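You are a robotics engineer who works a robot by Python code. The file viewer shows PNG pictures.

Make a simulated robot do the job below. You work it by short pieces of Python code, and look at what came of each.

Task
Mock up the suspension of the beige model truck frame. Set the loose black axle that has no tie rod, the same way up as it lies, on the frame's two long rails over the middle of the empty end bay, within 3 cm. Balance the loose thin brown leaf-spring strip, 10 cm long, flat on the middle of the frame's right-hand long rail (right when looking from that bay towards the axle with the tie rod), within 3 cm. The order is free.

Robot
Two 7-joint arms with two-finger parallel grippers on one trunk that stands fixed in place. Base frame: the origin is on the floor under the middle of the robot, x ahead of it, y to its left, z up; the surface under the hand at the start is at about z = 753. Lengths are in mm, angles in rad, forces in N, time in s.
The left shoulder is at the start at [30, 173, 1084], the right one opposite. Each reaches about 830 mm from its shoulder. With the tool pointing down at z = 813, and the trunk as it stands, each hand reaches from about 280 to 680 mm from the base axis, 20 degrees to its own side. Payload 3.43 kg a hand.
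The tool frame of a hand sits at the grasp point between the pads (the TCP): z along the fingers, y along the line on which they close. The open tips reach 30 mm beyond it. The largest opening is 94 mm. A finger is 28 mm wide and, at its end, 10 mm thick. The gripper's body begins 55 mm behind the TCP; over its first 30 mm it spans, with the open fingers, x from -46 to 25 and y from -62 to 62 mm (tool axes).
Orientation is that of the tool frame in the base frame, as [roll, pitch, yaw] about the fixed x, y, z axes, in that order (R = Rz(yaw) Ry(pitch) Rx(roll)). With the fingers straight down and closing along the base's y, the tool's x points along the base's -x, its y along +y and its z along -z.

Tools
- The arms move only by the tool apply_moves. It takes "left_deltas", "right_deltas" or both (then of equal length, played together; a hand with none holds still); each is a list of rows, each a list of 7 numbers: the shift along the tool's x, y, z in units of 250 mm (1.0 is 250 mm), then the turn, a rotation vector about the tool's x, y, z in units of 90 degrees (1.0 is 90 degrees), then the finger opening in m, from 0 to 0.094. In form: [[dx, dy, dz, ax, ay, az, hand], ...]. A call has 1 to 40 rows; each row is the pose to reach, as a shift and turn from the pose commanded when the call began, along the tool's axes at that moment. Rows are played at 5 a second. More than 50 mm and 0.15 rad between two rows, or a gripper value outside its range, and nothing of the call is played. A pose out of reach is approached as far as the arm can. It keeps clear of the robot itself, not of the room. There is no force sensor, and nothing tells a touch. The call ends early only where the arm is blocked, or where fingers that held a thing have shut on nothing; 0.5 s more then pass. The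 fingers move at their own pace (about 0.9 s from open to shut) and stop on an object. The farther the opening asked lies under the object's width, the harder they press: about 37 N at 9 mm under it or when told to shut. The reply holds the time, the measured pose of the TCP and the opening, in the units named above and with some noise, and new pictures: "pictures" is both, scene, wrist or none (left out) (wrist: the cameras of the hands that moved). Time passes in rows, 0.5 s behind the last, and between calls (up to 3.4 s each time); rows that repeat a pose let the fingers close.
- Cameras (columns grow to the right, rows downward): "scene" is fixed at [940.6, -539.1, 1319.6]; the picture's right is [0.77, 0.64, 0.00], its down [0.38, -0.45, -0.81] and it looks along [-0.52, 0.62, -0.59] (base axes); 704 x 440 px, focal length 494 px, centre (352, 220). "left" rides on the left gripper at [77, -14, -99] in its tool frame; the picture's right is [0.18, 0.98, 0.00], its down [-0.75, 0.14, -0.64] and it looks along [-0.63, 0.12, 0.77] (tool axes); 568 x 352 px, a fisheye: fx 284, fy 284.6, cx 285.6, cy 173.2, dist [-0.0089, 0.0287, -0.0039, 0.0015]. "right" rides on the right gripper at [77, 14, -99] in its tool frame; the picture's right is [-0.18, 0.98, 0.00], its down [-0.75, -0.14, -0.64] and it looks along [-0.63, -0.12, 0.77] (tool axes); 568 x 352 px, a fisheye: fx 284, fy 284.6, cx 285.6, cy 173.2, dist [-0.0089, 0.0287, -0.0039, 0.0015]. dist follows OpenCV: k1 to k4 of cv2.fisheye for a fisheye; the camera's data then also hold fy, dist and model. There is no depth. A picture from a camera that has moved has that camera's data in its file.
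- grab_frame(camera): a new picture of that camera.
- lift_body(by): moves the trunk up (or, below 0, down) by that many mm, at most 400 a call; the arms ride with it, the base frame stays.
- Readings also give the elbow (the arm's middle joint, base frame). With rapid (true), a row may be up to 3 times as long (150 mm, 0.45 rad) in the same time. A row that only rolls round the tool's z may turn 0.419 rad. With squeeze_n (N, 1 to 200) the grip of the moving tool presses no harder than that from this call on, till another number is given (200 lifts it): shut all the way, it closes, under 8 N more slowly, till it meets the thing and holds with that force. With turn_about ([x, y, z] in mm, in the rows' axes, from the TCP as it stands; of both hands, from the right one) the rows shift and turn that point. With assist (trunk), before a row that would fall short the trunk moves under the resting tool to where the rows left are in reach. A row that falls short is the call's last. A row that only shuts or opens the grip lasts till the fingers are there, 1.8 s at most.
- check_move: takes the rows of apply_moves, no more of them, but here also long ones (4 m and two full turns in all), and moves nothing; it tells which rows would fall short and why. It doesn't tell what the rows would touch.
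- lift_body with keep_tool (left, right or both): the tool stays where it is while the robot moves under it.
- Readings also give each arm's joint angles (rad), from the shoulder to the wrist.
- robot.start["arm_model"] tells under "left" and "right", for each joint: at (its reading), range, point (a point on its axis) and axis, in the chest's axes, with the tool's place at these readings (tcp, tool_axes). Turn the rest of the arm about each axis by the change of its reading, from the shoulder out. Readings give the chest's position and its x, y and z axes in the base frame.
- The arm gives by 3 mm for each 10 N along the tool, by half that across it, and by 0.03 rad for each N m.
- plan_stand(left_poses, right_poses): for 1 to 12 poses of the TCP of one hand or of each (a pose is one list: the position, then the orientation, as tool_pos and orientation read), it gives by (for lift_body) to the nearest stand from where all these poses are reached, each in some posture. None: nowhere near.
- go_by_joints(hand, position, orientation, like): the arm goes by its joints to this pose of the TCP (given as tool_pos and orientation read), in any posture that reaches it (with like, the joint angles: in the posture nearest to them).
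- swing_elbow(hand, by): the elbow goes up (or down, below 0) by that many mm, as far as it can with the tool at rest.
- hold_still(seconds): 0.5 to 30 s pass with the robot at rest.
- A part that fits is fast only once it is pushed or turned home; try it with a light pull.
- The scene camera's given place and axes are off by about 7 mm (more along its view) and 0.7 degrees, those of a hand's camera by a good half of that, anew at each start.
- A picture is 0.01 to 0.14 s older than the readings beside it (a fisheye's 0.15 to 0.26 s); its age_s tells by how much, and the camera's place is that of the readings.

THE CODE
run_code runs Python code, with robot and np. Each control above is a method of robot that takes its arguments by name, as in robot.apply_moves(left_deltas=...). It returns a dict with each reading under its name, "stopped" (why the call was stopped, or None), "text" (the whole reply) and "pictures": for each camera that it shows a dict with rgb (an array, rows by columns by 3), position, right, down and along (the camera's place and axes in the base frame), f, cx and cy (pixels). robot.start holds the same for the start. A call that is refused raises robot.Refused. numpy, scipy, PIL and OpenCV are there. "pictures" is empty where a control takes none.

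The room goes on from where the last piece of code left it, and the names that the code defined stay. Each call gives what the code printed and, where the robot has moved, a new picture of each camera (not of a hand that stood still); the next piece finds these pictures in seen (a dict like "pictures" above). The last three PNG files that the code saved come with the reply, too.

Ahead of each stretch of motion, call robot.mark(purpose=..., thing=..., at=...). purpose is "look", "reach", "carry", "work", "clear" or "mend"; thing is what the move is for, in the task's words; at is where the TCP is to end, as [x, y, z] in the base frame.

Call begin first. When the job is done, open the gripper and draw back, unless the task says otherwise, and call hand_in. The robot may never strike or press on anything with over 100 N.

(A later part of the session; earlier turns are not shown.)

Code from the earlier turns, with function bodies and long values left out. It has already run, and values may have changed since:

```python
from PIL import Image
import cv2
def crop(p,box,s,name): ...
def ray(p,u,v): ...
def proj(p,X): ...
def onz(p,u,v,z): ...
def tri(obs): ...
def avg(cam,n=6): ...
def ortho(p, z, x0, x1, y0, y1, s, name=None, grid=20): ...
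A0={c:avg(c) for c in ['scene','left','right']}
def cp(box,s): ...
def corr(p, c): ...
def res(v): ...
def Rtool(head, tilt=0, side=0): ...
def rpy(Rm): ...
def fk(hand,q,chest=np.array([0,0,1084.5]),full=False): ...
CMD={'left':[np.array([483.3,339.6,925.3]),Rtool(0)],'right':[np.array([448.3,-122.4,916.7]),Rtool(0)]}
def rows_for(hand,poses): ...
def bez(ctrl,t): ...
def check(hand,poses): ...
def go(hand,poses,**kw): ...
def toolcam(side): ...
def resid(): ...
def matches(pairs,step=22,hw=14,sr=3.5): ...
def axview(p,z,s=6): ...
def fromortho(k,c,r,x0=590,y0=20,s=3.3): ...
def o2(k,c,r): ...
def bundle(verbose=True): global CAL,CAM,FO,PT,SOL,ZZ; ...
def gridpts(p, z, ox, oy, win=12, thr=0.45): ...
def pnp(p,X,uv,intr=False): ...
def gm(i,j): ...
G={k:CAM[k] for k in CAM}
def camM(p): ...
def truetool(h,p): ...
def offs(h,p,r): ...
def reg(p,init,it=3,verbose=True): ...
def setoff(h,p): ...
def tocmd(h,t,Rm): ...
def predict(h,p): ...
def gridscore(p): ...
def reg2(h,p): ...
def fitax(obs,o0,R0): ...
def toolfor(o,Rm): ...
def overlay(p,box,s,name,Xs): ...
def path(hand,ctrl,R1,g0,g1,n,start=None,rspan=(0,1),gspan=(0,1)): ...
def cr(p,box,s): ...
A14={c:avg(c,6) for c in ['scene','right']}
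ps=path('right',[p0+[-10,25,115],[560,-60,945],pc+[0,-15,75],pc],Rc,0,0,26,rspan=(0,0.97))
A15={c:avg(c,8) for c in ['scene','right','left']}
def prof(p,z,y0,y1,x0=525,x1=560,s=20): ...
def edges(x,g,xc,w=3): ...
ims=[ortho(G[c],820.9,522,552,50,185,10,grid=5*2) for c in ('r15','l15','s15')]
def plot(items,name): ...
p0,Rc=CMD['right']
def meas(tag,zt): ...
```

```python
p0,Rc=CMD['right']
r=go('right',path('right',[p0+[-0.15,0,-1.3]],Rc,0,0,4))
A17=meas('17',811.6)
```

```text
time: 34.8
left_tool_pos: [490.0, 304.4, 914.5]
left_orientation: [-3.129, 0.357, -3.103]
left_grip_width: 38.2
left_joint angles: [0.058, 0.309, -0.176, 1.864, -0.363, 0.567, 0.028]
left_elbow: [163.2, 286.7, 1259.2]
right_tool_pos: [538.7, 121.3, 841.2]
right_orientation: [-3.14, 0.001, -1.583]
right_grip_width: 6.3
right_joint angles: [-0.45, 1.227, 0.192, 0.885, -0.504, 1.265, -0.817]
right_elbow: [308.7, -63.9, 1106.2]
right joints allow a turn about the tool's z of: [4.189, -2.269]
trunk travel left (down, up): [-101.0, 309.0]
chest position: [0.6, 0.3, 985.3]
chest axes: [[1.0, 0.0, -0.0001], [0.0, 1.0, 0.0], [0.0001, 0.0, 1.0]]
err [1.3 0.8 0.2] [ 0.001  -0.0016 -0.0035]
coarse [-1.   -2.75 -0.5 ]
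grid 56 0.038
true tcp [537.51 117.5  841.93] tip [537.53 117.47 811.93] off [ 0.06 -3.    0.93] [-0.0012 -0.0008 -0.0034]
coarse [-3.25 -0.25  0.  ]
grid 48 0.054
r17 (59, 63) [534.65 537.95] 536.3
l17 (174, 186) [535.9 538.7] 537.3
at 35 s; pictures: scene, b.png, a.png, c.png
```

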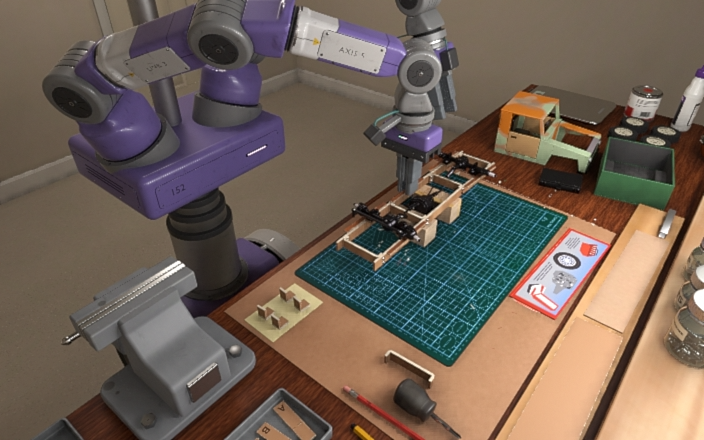

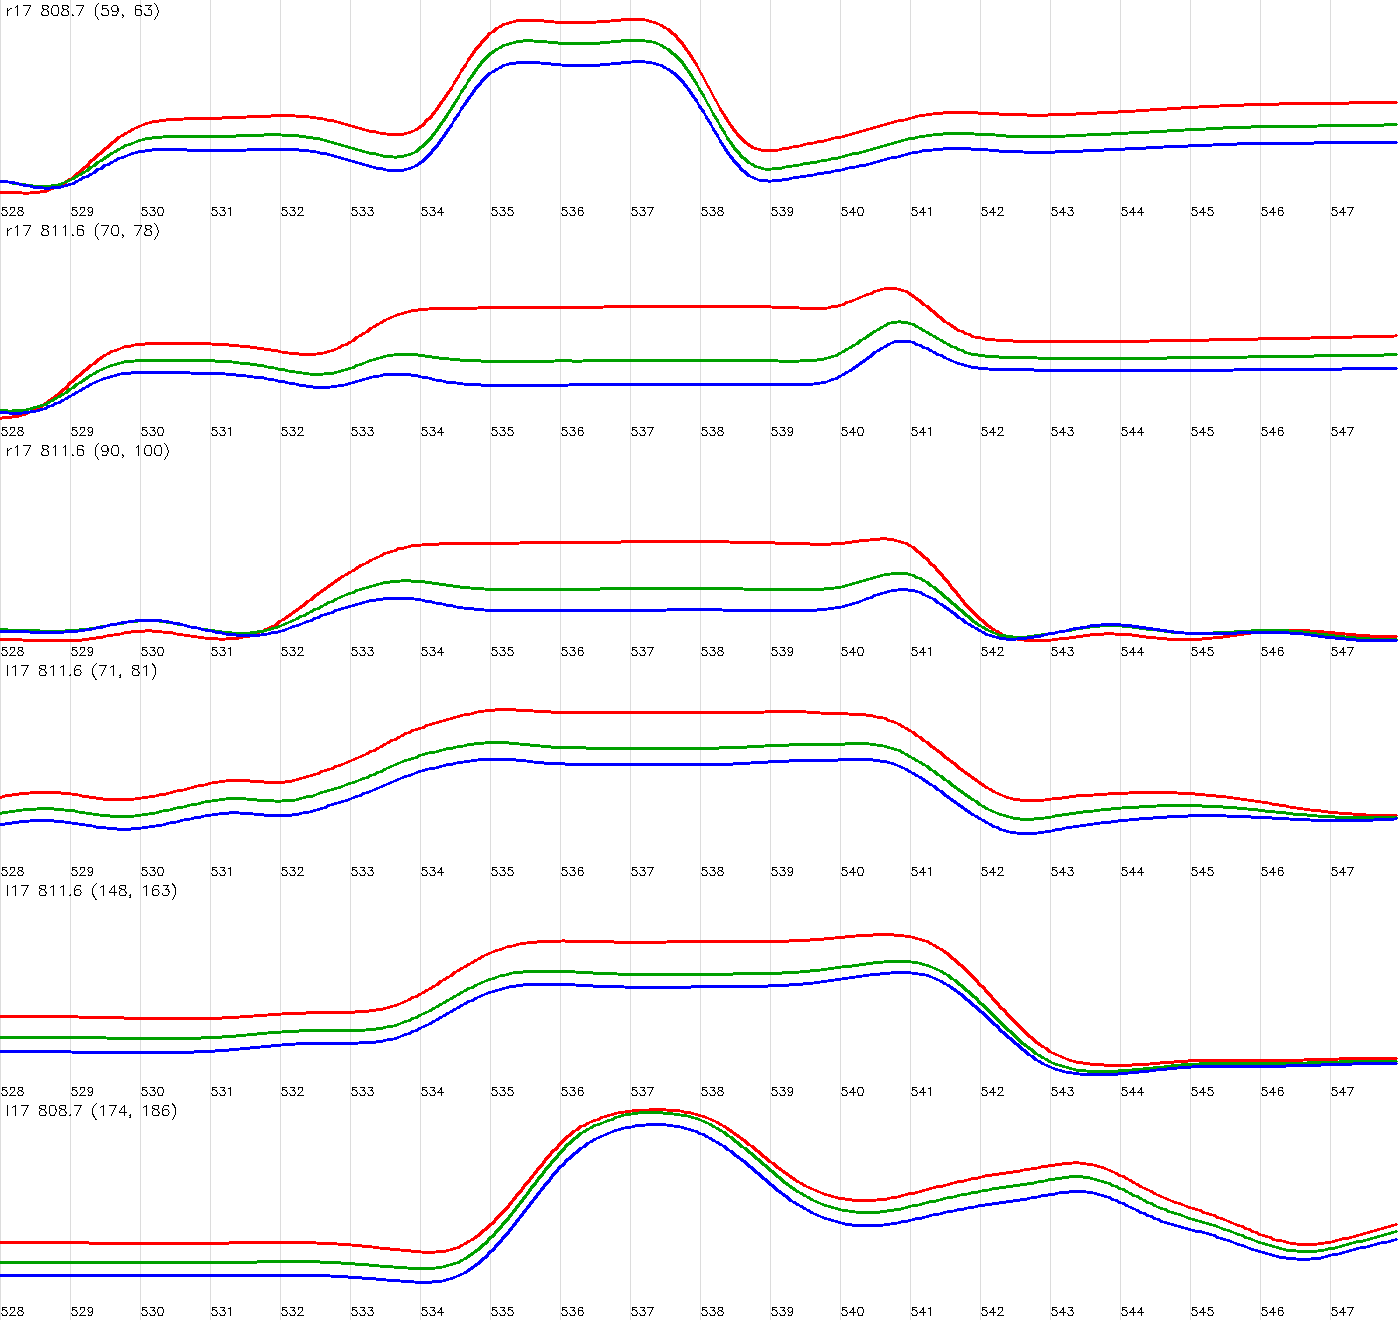

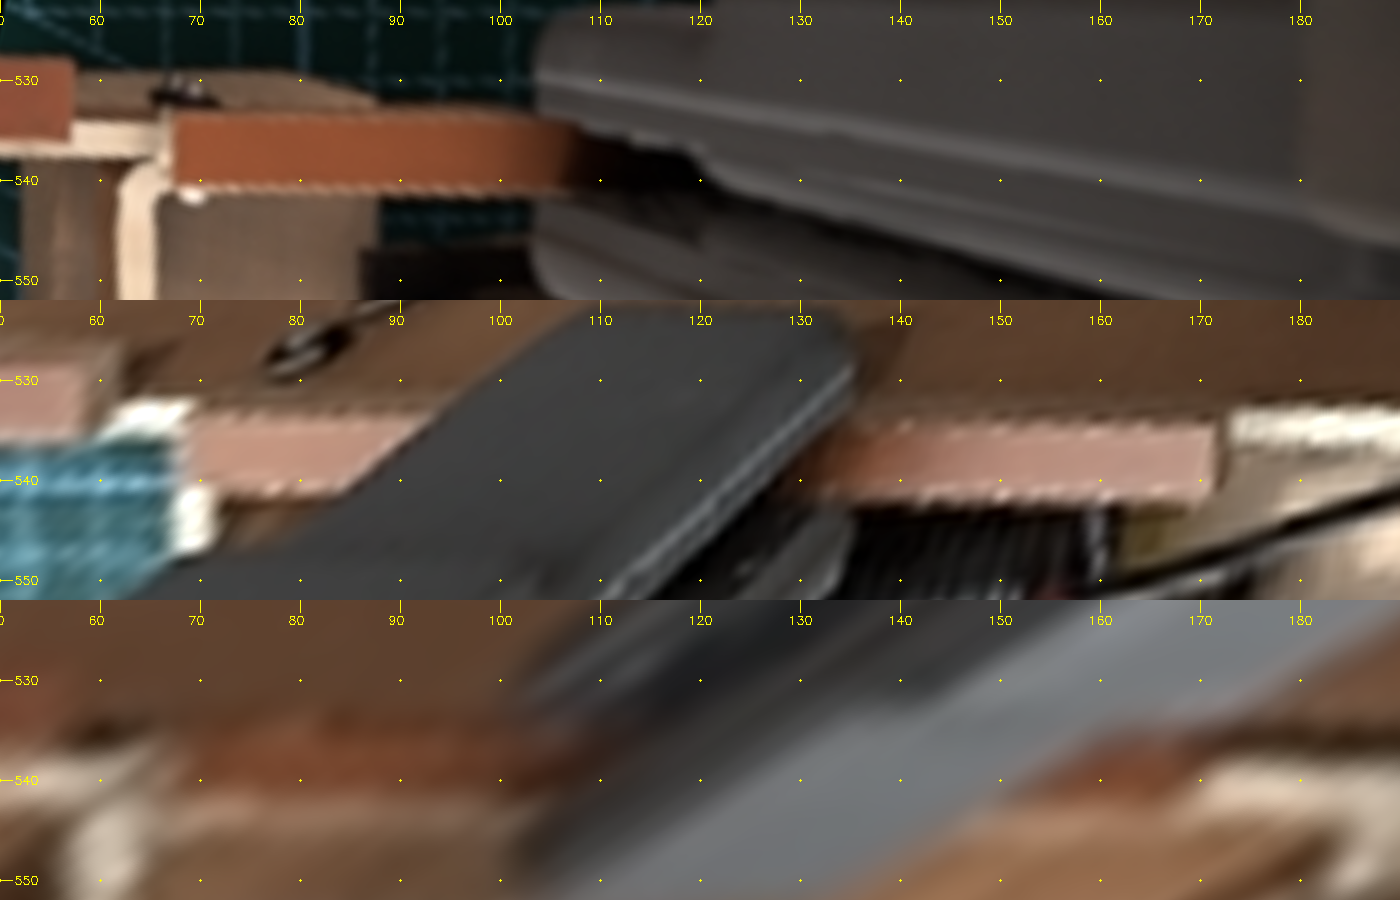

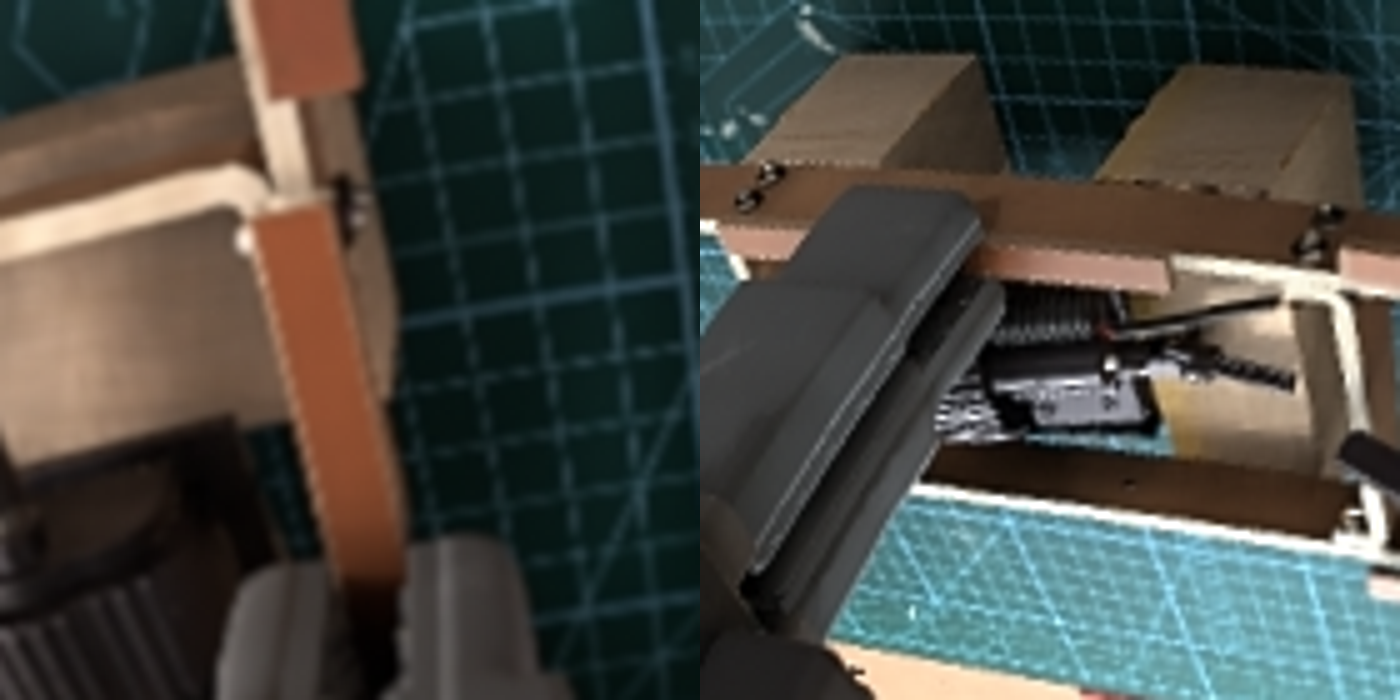

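```python
p0,Rc=CMD['right']
r=go('right',path('right',[p0+[-0.65,0,-0.05]],Rc,0,0,3))
A18=meas('18',811.6)
```

```text
time: 35.6
left_tool_pos: [490.0, 304.4, 914.5]
left_orientation: [-3.129, 0.357, -3.103]
left_grip_width: 38.2
left_joint angles: [0.058, 0.309, -0.176, 1.864, -0.363, 0.567, 0.028]
left_elbow: [163.2, 286.7, 1259.2]
right_tool_pos: [537.4, 120.8, 840.1]
right_orientation: [-3.14, 0.001, -1.583]
right_grip_width: 6.3
right_joint angles: [-0.452, 1.22, 0.19, 0.901, -0.504, 1.258, -0.812]
right_elbow: [310.7, -67.6, 1106.8]
right joints allow a turn about the tool's z of: [4.189, -2.269]
trunk travel left (down, up): [-101.0, 309.0]
chest position: [0.5, 0.3, 985.3]
chest axes: [[1.0, 0.0, 0.0], [0.0, 1.0, 0.0], [0.0, 0.0, 1.0]]
err [ 0.6  0.3 -0.9] [ 0.001  -0.0016 -0.0035]
coarse [ 0.5  -4.25 -0.5 ]
grid 56 0.046
true tcp [536.91 117.43 841.92] tip [536.94 117.39 811.92] off [ 0.11 -3.07  0.97] [-0.0011 -0.001  -0.0035]
coarse [-3.5  -0.25  0.  ]
grid 50 0.047
r18 (59, 63) [534.7  537.95] 536.32
l18 (174, 186) [535.9 538.7] 537.3
at 36 s; pictures: scene, b.png, a.png, c.png
```

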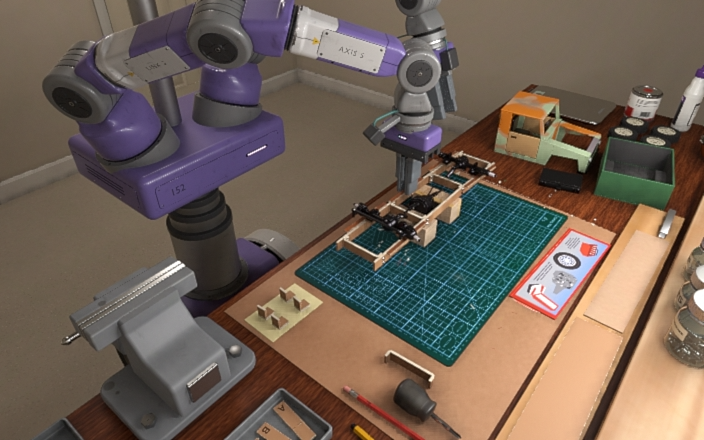

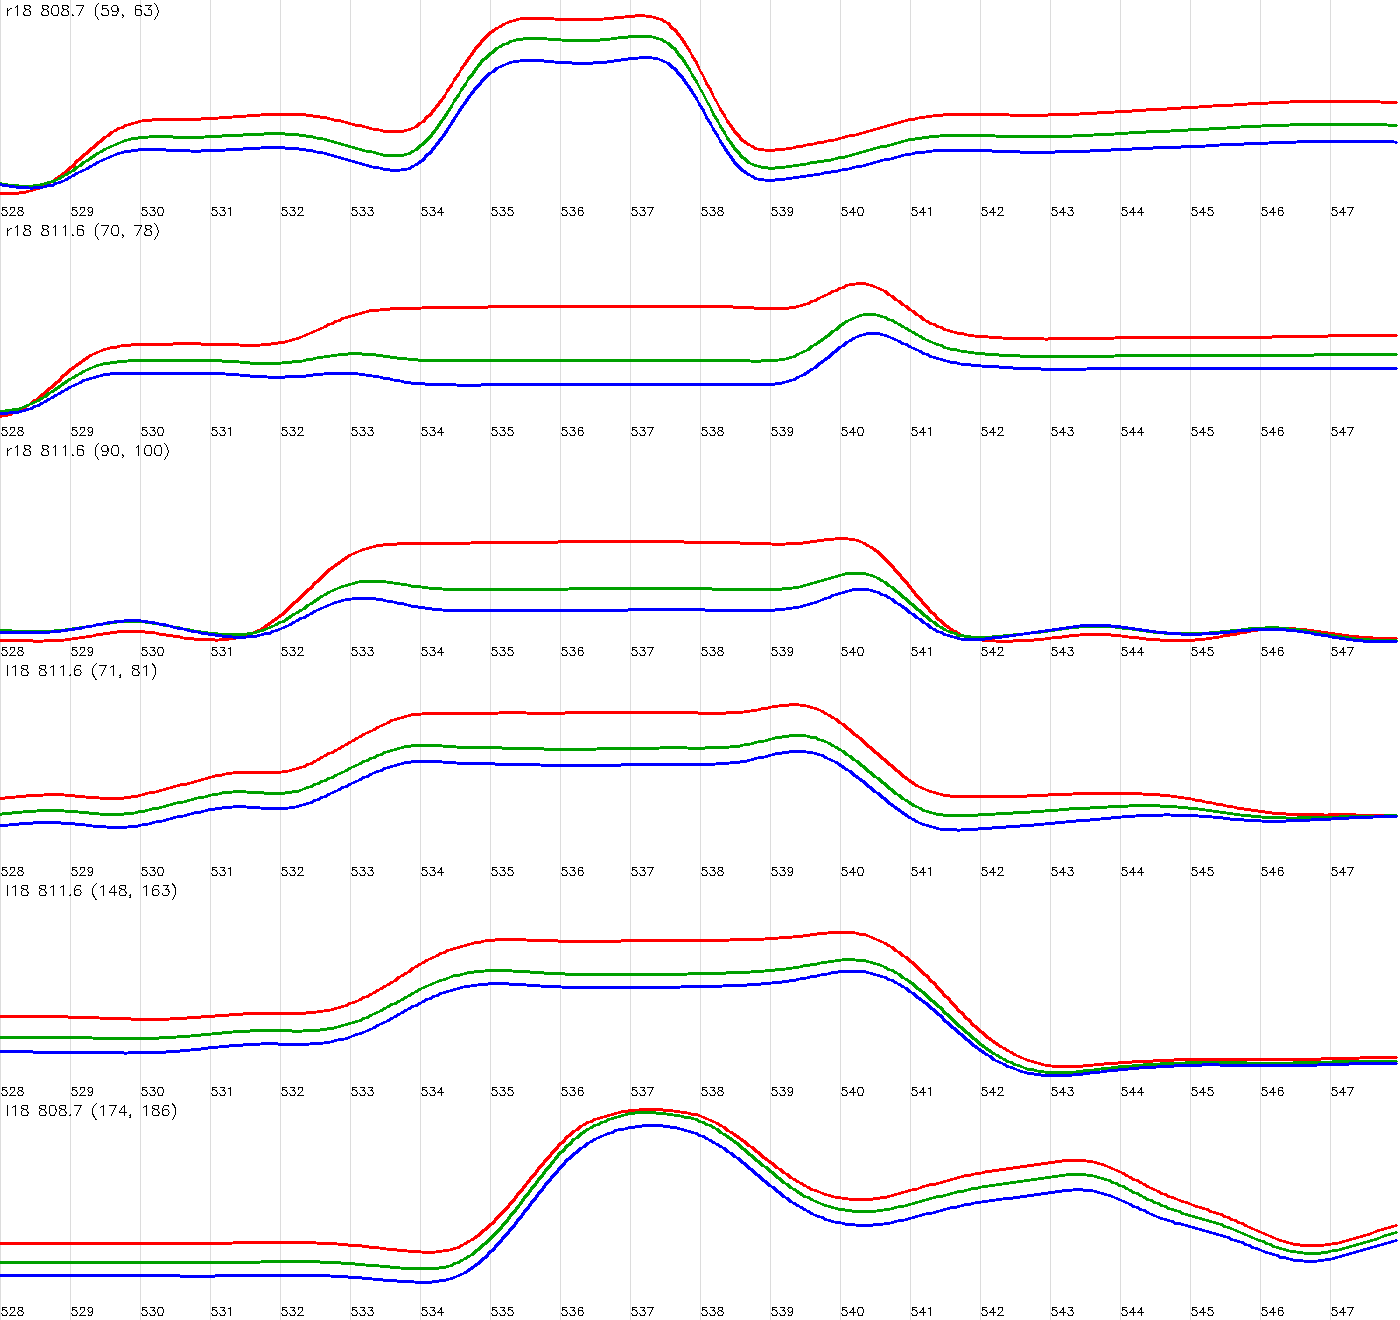

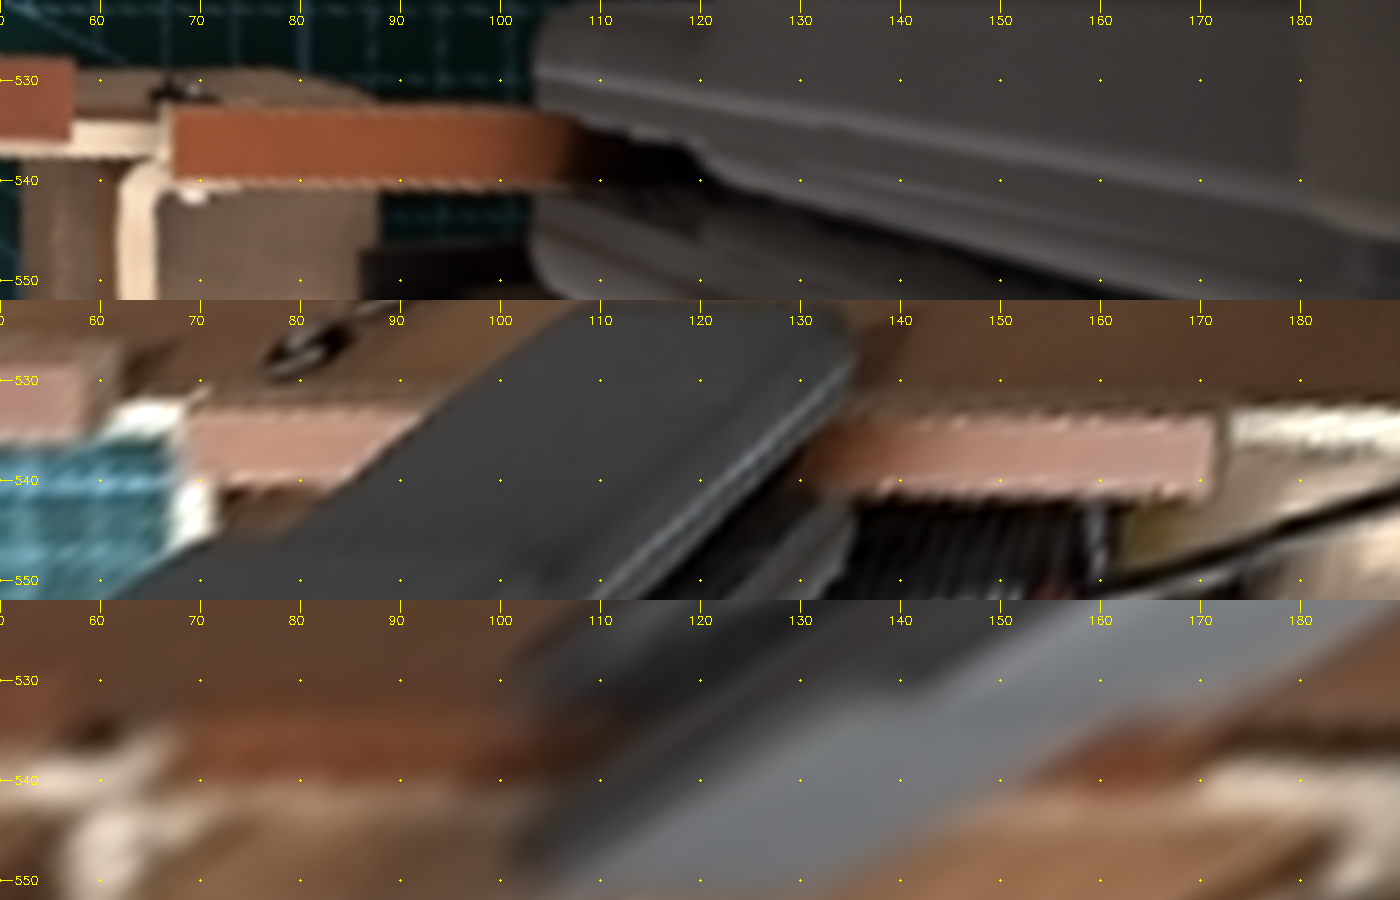

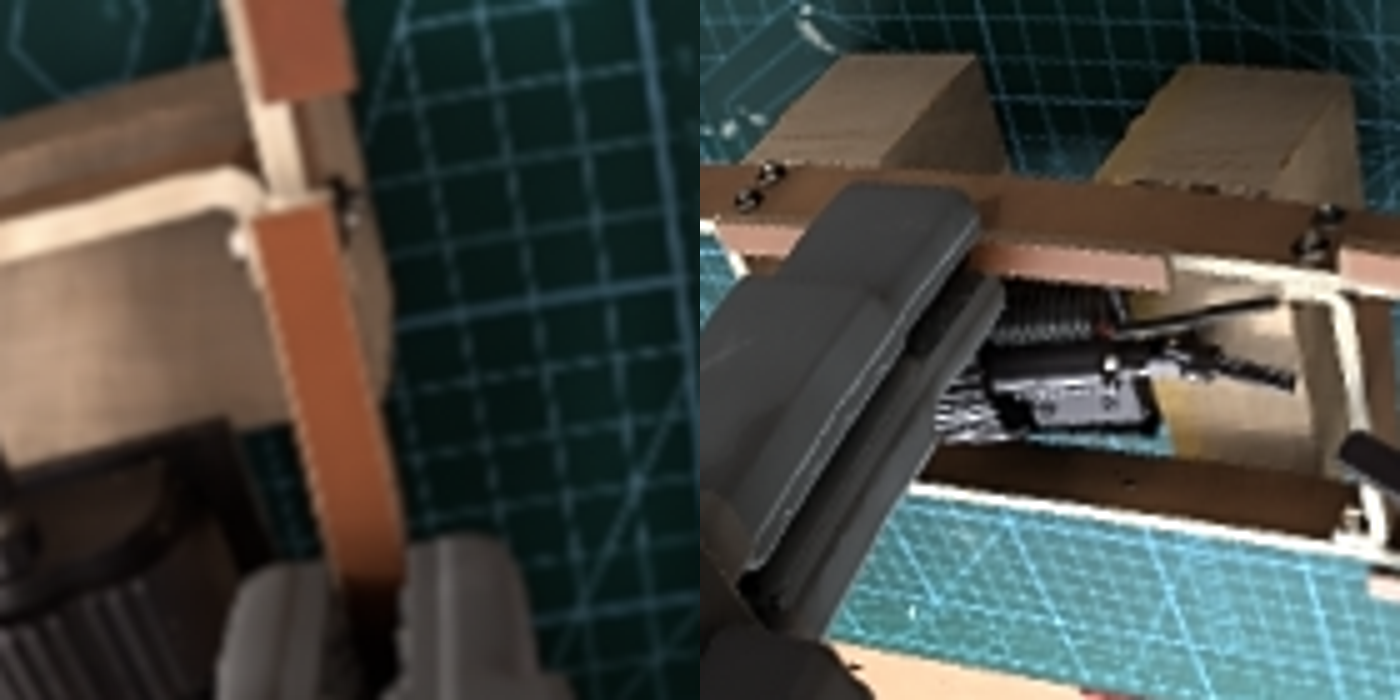

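```python
robot.mark(purpose='clear',thing='loose thin brown leaf-spring strip',at=[490.,70.,950.])
r=go('right',[(CMD['right'][0],CMD['right'][1],15)])
A19=meas('19',811.5)
```

```text
time: 36.4
left_tool_pos: [490.0, 304.4, 914.5]
left_orientation: [-3.129, 0.357, -3.103]
left_grip_width: 38.2
left_joint angles: [0.058, 0.309, -0.176, 1.864, -0.363, 0.567, 0.028]
left_elbow: [163.2, 286.7, 1259.2]
right_tool_pos: [537.4, 120.9, 840.0]
right_orientation: [-3.14, 0.001, -1.583]
right_grip_width: 15.5
right_joint angles: [-0.452, 1.22, 0.19, 0.901, -0.504, 1.258, -0.81]
right_elbow: [310.7, -67.6, 1106.8]
right joints allow a turn about the tool's z of: [4.189, -2.269]
trunk travel left (down, up): [-101.0, 309.0]
chest position: [0.5, 0.3, 985.3]
chest axes: [[1.0, 0.0, 0.0], [0.0, 1.0, 0.0], [0.0, 0.0, 1.0]]
err [ 0.6  0.4 -1. ] [ 0.001  -0.0016 -0.0035]
coarse [ 0.25 -3.5  -0.5 ]
grid 55 0.044
true tcp [536.35 118.38 841.84] tip [536.39 118.34 811.84] off [-0.45 -2.12  0.89] [-0.0014 -0.0014 -0.0036]
coarse [-3.  -0.5 -0.5]
grid 47 0.052
r19 (59, 63) [534.65 537.9 ] 536.27
l19 (174, 186) [535.9 538.7] 537.3
at 36 s; pictures: scene, right, b.png, a.png, c.png
```

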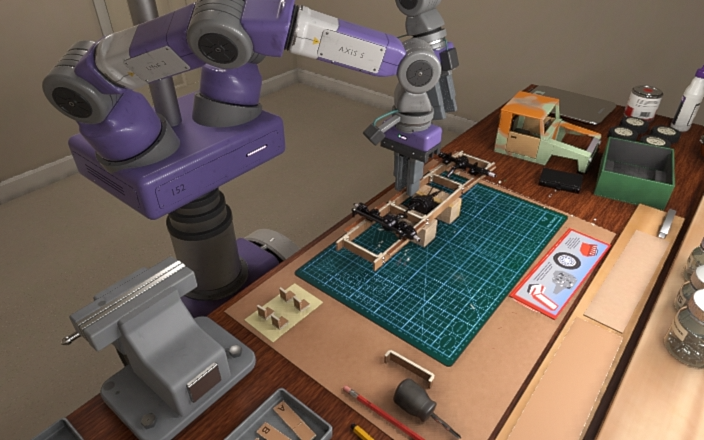

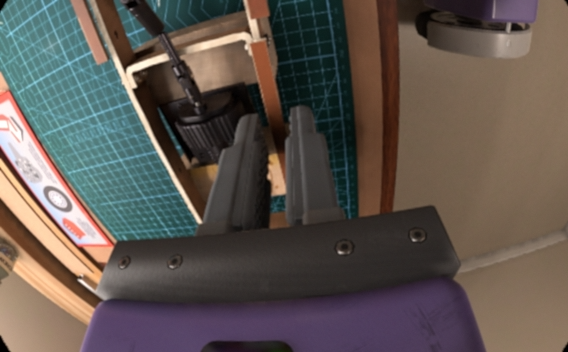

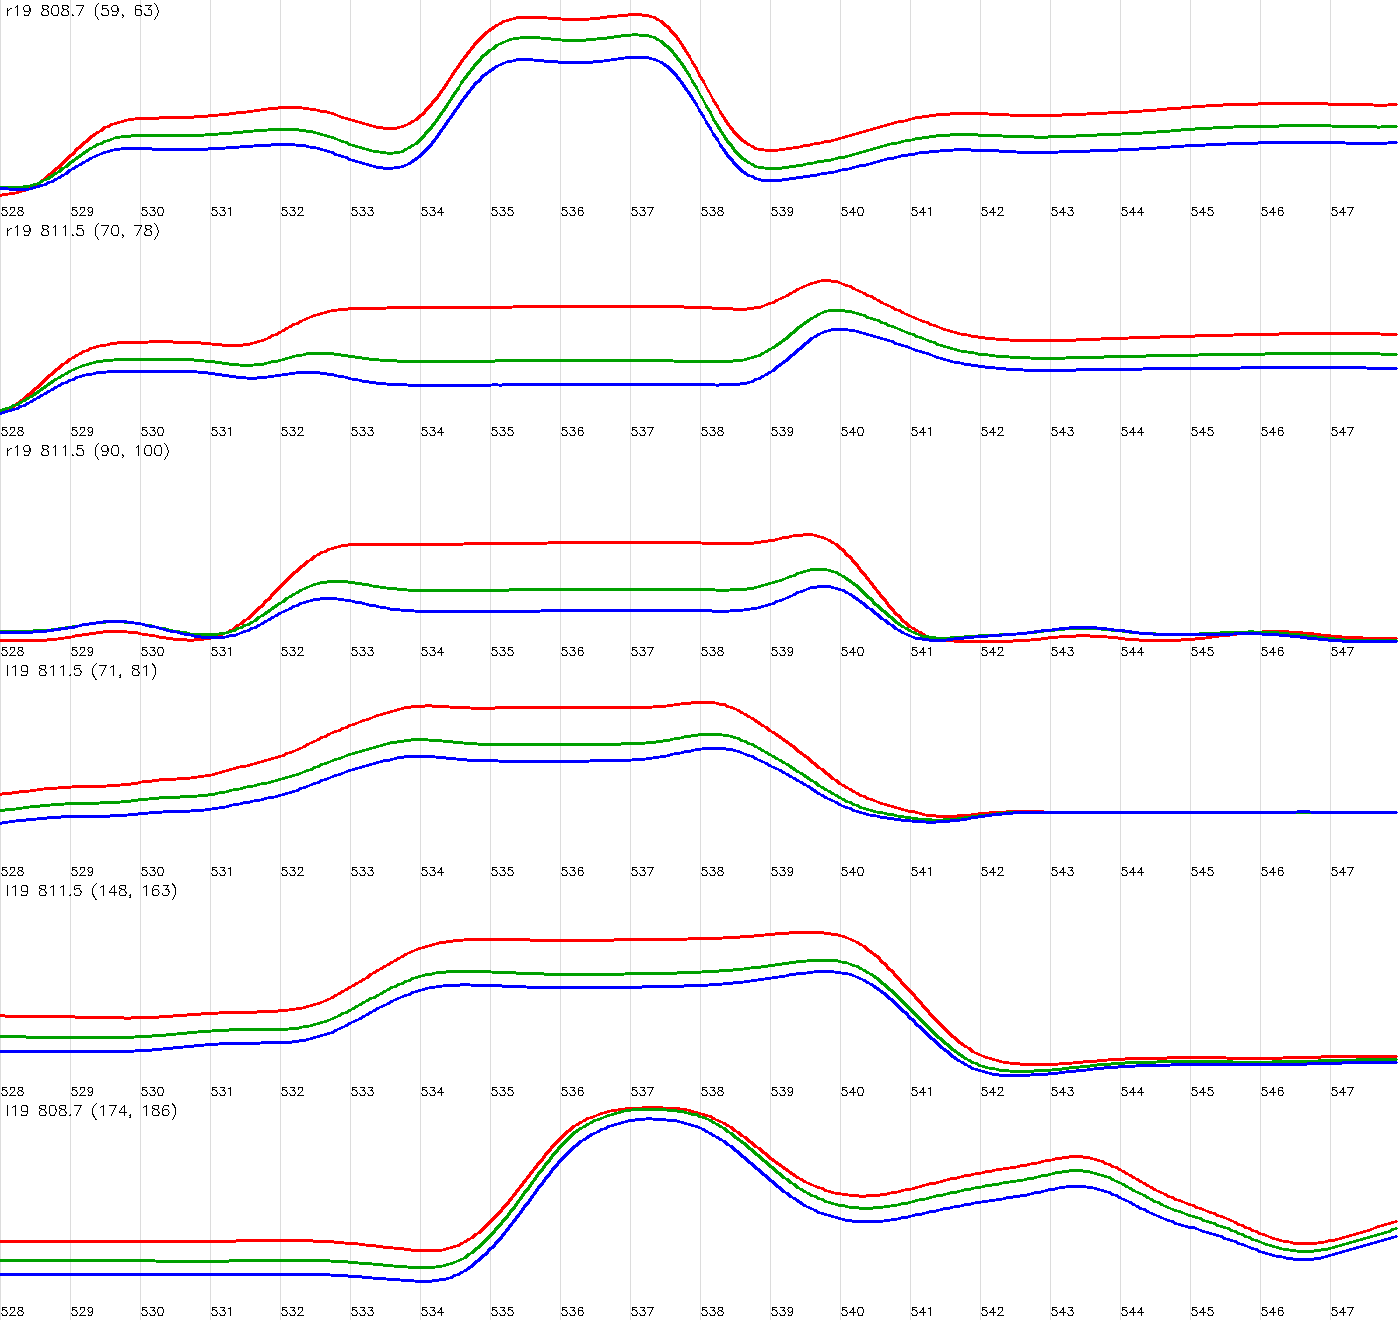

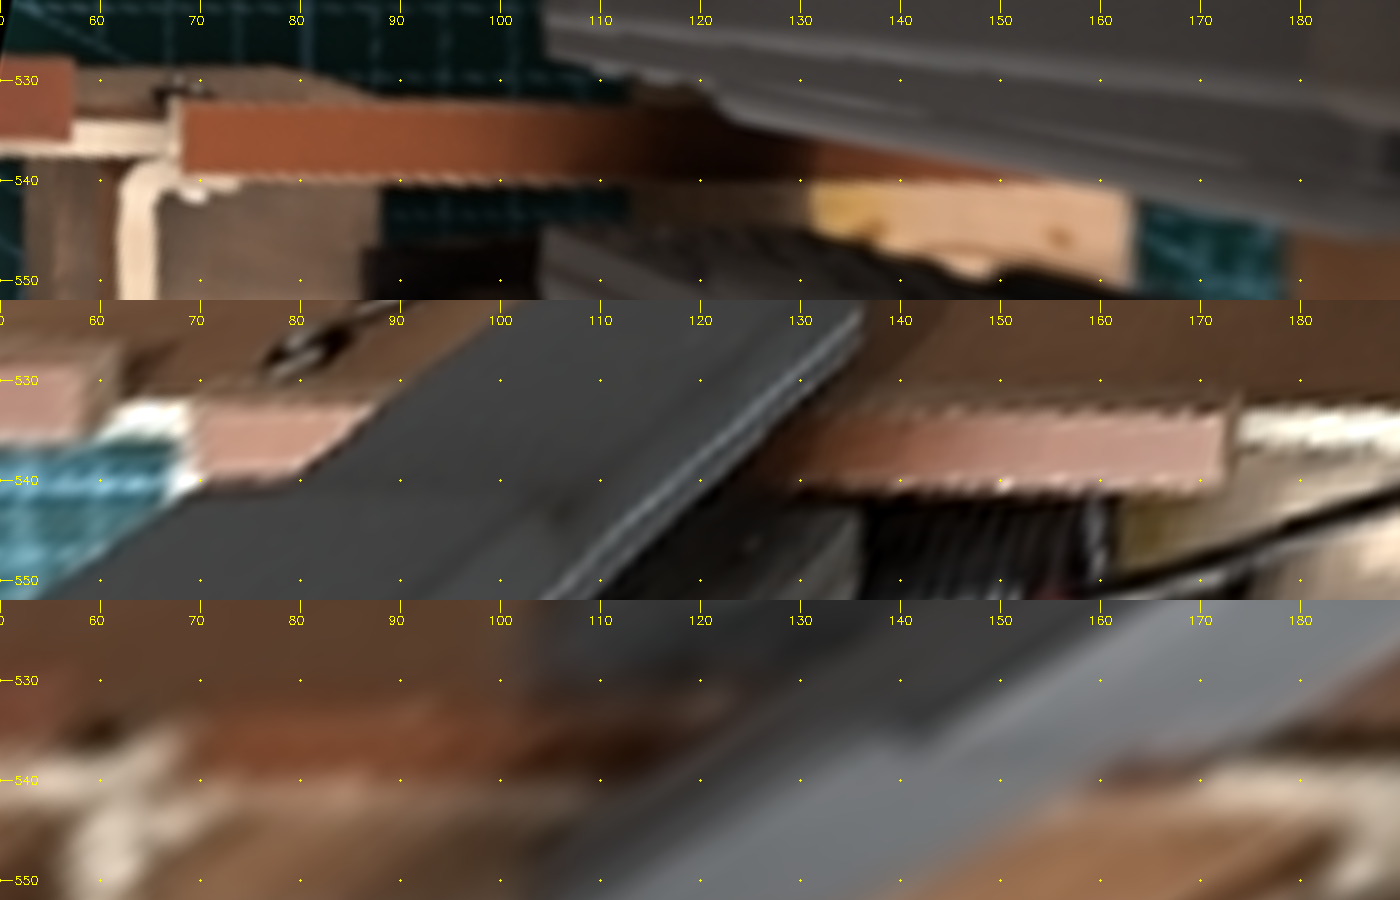

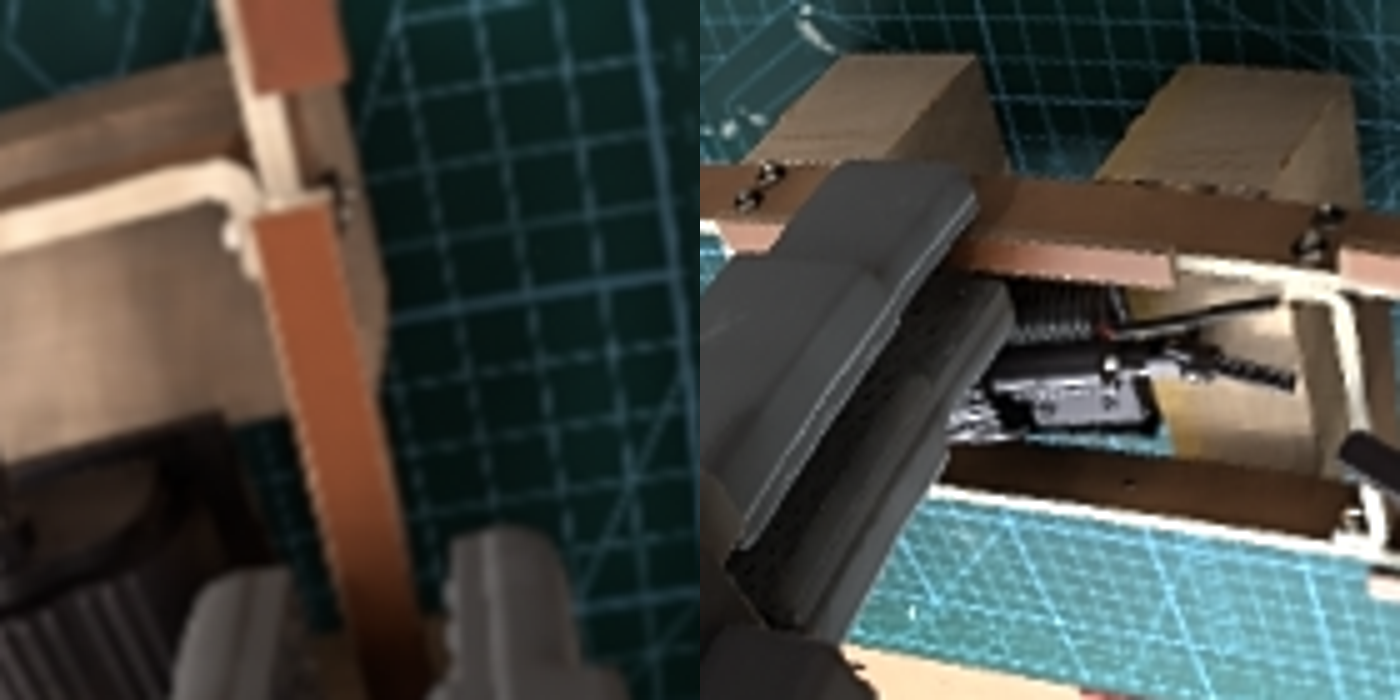

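```python
p0,Rc=CMD['right']; park=np.array([490.,70,950]); up=np.array([0,0,1.])
ps=[(p0+up*d,Rc,15) for d in (1.5,6,14,26)]
ps+=[(bez([p0+up*26,p0+up*75,park],1-(1-t)**2.2),Rc,15+65*min(1,t*1.5)) for t in np.array([0.07,0.15,0.25,0.37,0.5,0.65,0.82,1])]
r=go('right',ps)
robot.hold_still(seconds=1.0)
A20={c:avg(c,8) for c in ['scene','right','left']}
G['r20']=reg2('right',A20['right']); G['l20']=reg2('left',A20['left']); G['s20']=dict(G['s6'],rgb=A20['scene']['rgb'])
Image.fromarray(np.vstack([ortho(G[c],810,500,650,-90,330,3.2,grid=20) for c in ('l20','r20','s20')])).save('a.png')
crop(A20['scene'],(320,130,520,285),7,'b.png')
d=np.abs(A20['scene']['rgb'].astype(int)-A0['scene']['rgb']).clip(0,85)*3
Image.fromarray(np.vstack([A0['scene']['rgb'],d.astype(np.uint8)])).save('c.png')
```

```text
time: 39.2
left_tool_pos: [490.0, 304.4, 914.5]
left_orientation: [-3.129, 0.357, -3.103]
left_grip_width: 38.2
left_joint angles: [0.058, 0.309, -0.176, 1.864, -0.363, 0.567, 0.028]
left_elbow: [163.2, 286.7, 1259.2]
right_tool_pos: [489.1, 70.6, 951.1]
right_orientation: [-3.14, 0.001, -1.585]
right_grip_width: 78.3
right_joint angles: [-0.438, 0.846, 0.216, 1.237, -0.466, 1.307, -0.782]
right_elbow: [266.7, -127.2, 1199.9]
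right joints allow a turn about the tool's z of: [4.538, -2.443]
trunk travel left (down, up): [-101.0, 309.0]
chest position: [0.4, 0.3, 985.3]
chest axes: [[1.0, 0.0, 0.0001], [0.0, 1.0, 0.0], [-0.0001, 0.0, 1.0]]
err [-0.9  0.6  1.1] [ 0.001  -0.0016 -0.0055]
coarse [ 0.5  -4.75  1.  ]
grid 62 0.054
coarse [-3.5  -0.25  0.  ]
grid 61 0.05
at 40 s; pictures: scene, right, a.png, b.png, c.png
```

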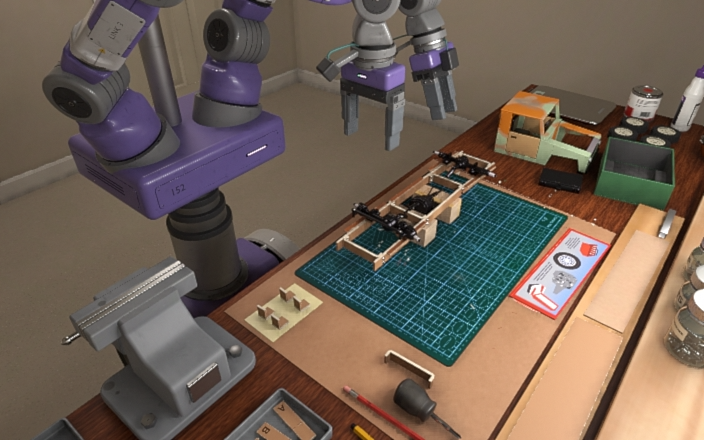

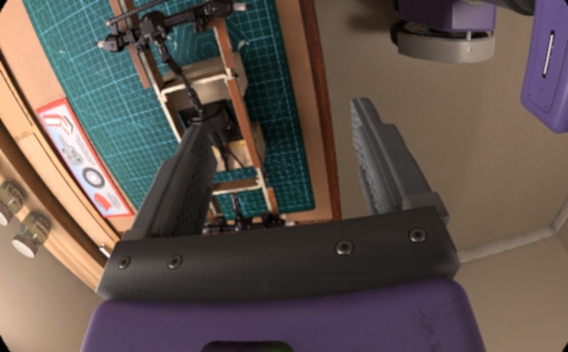

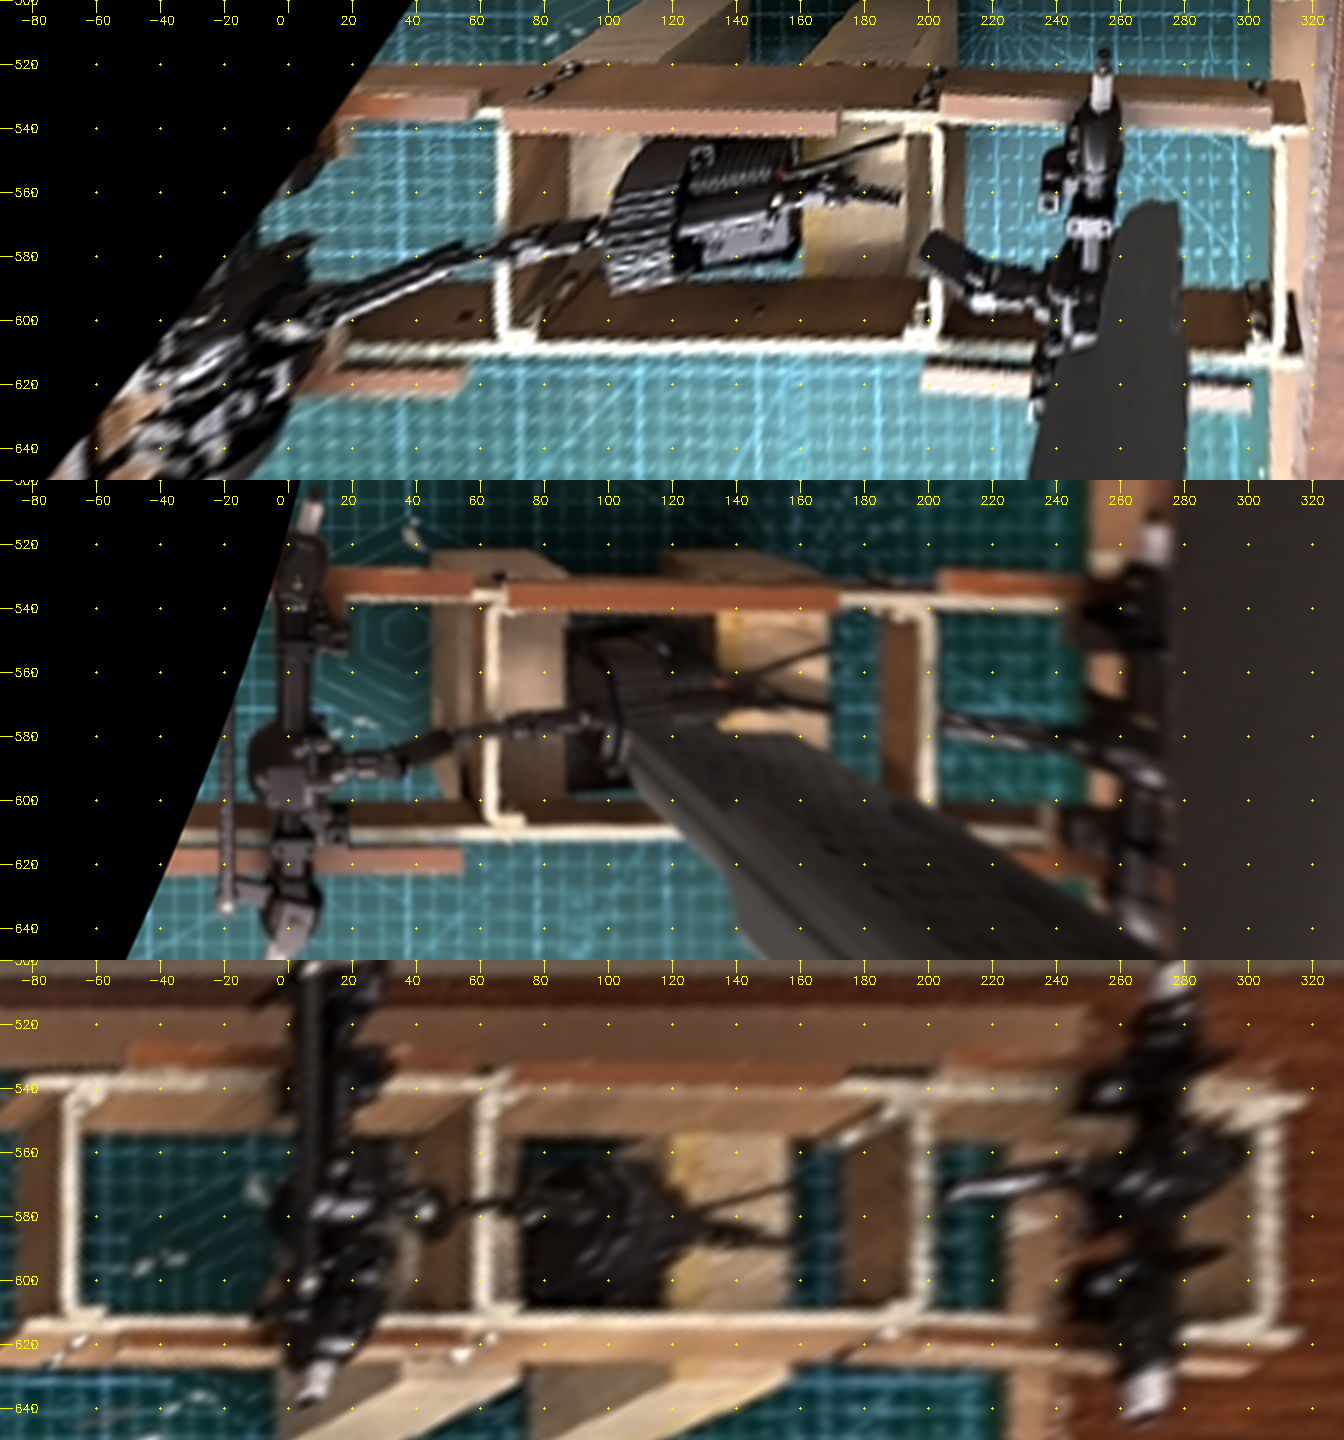

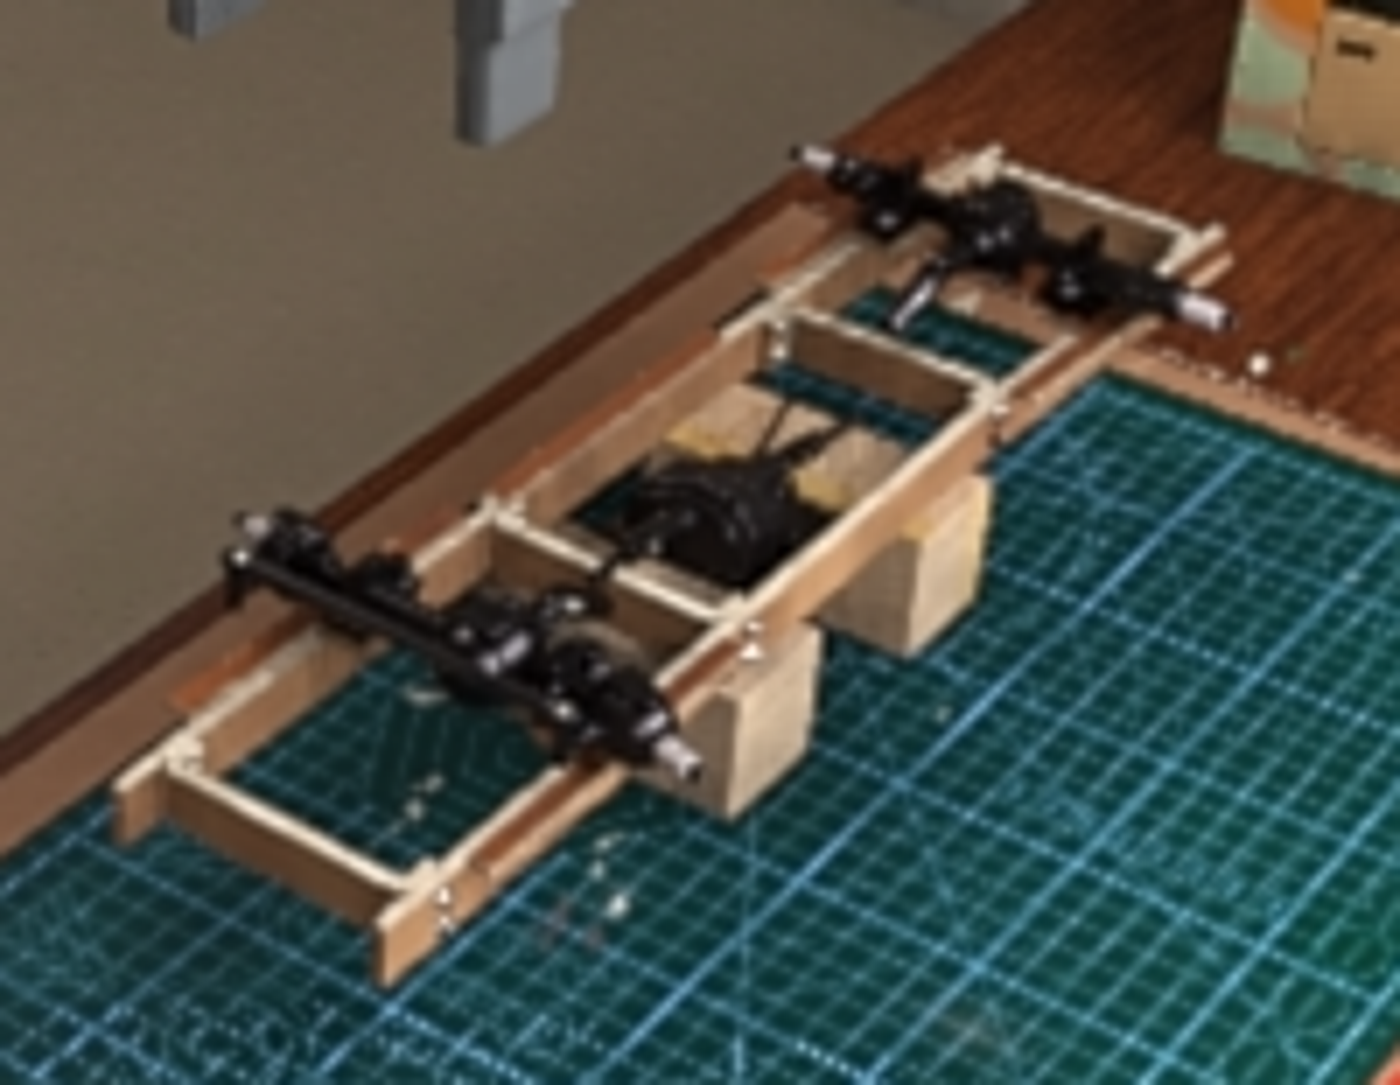

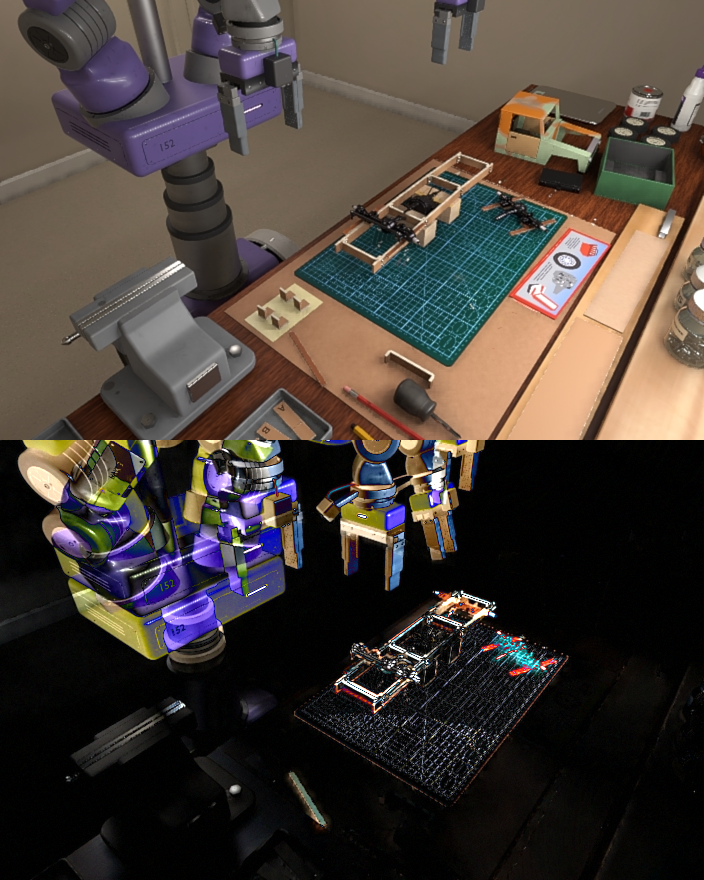

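Request:
hand_in()

```text
Handed in.
```

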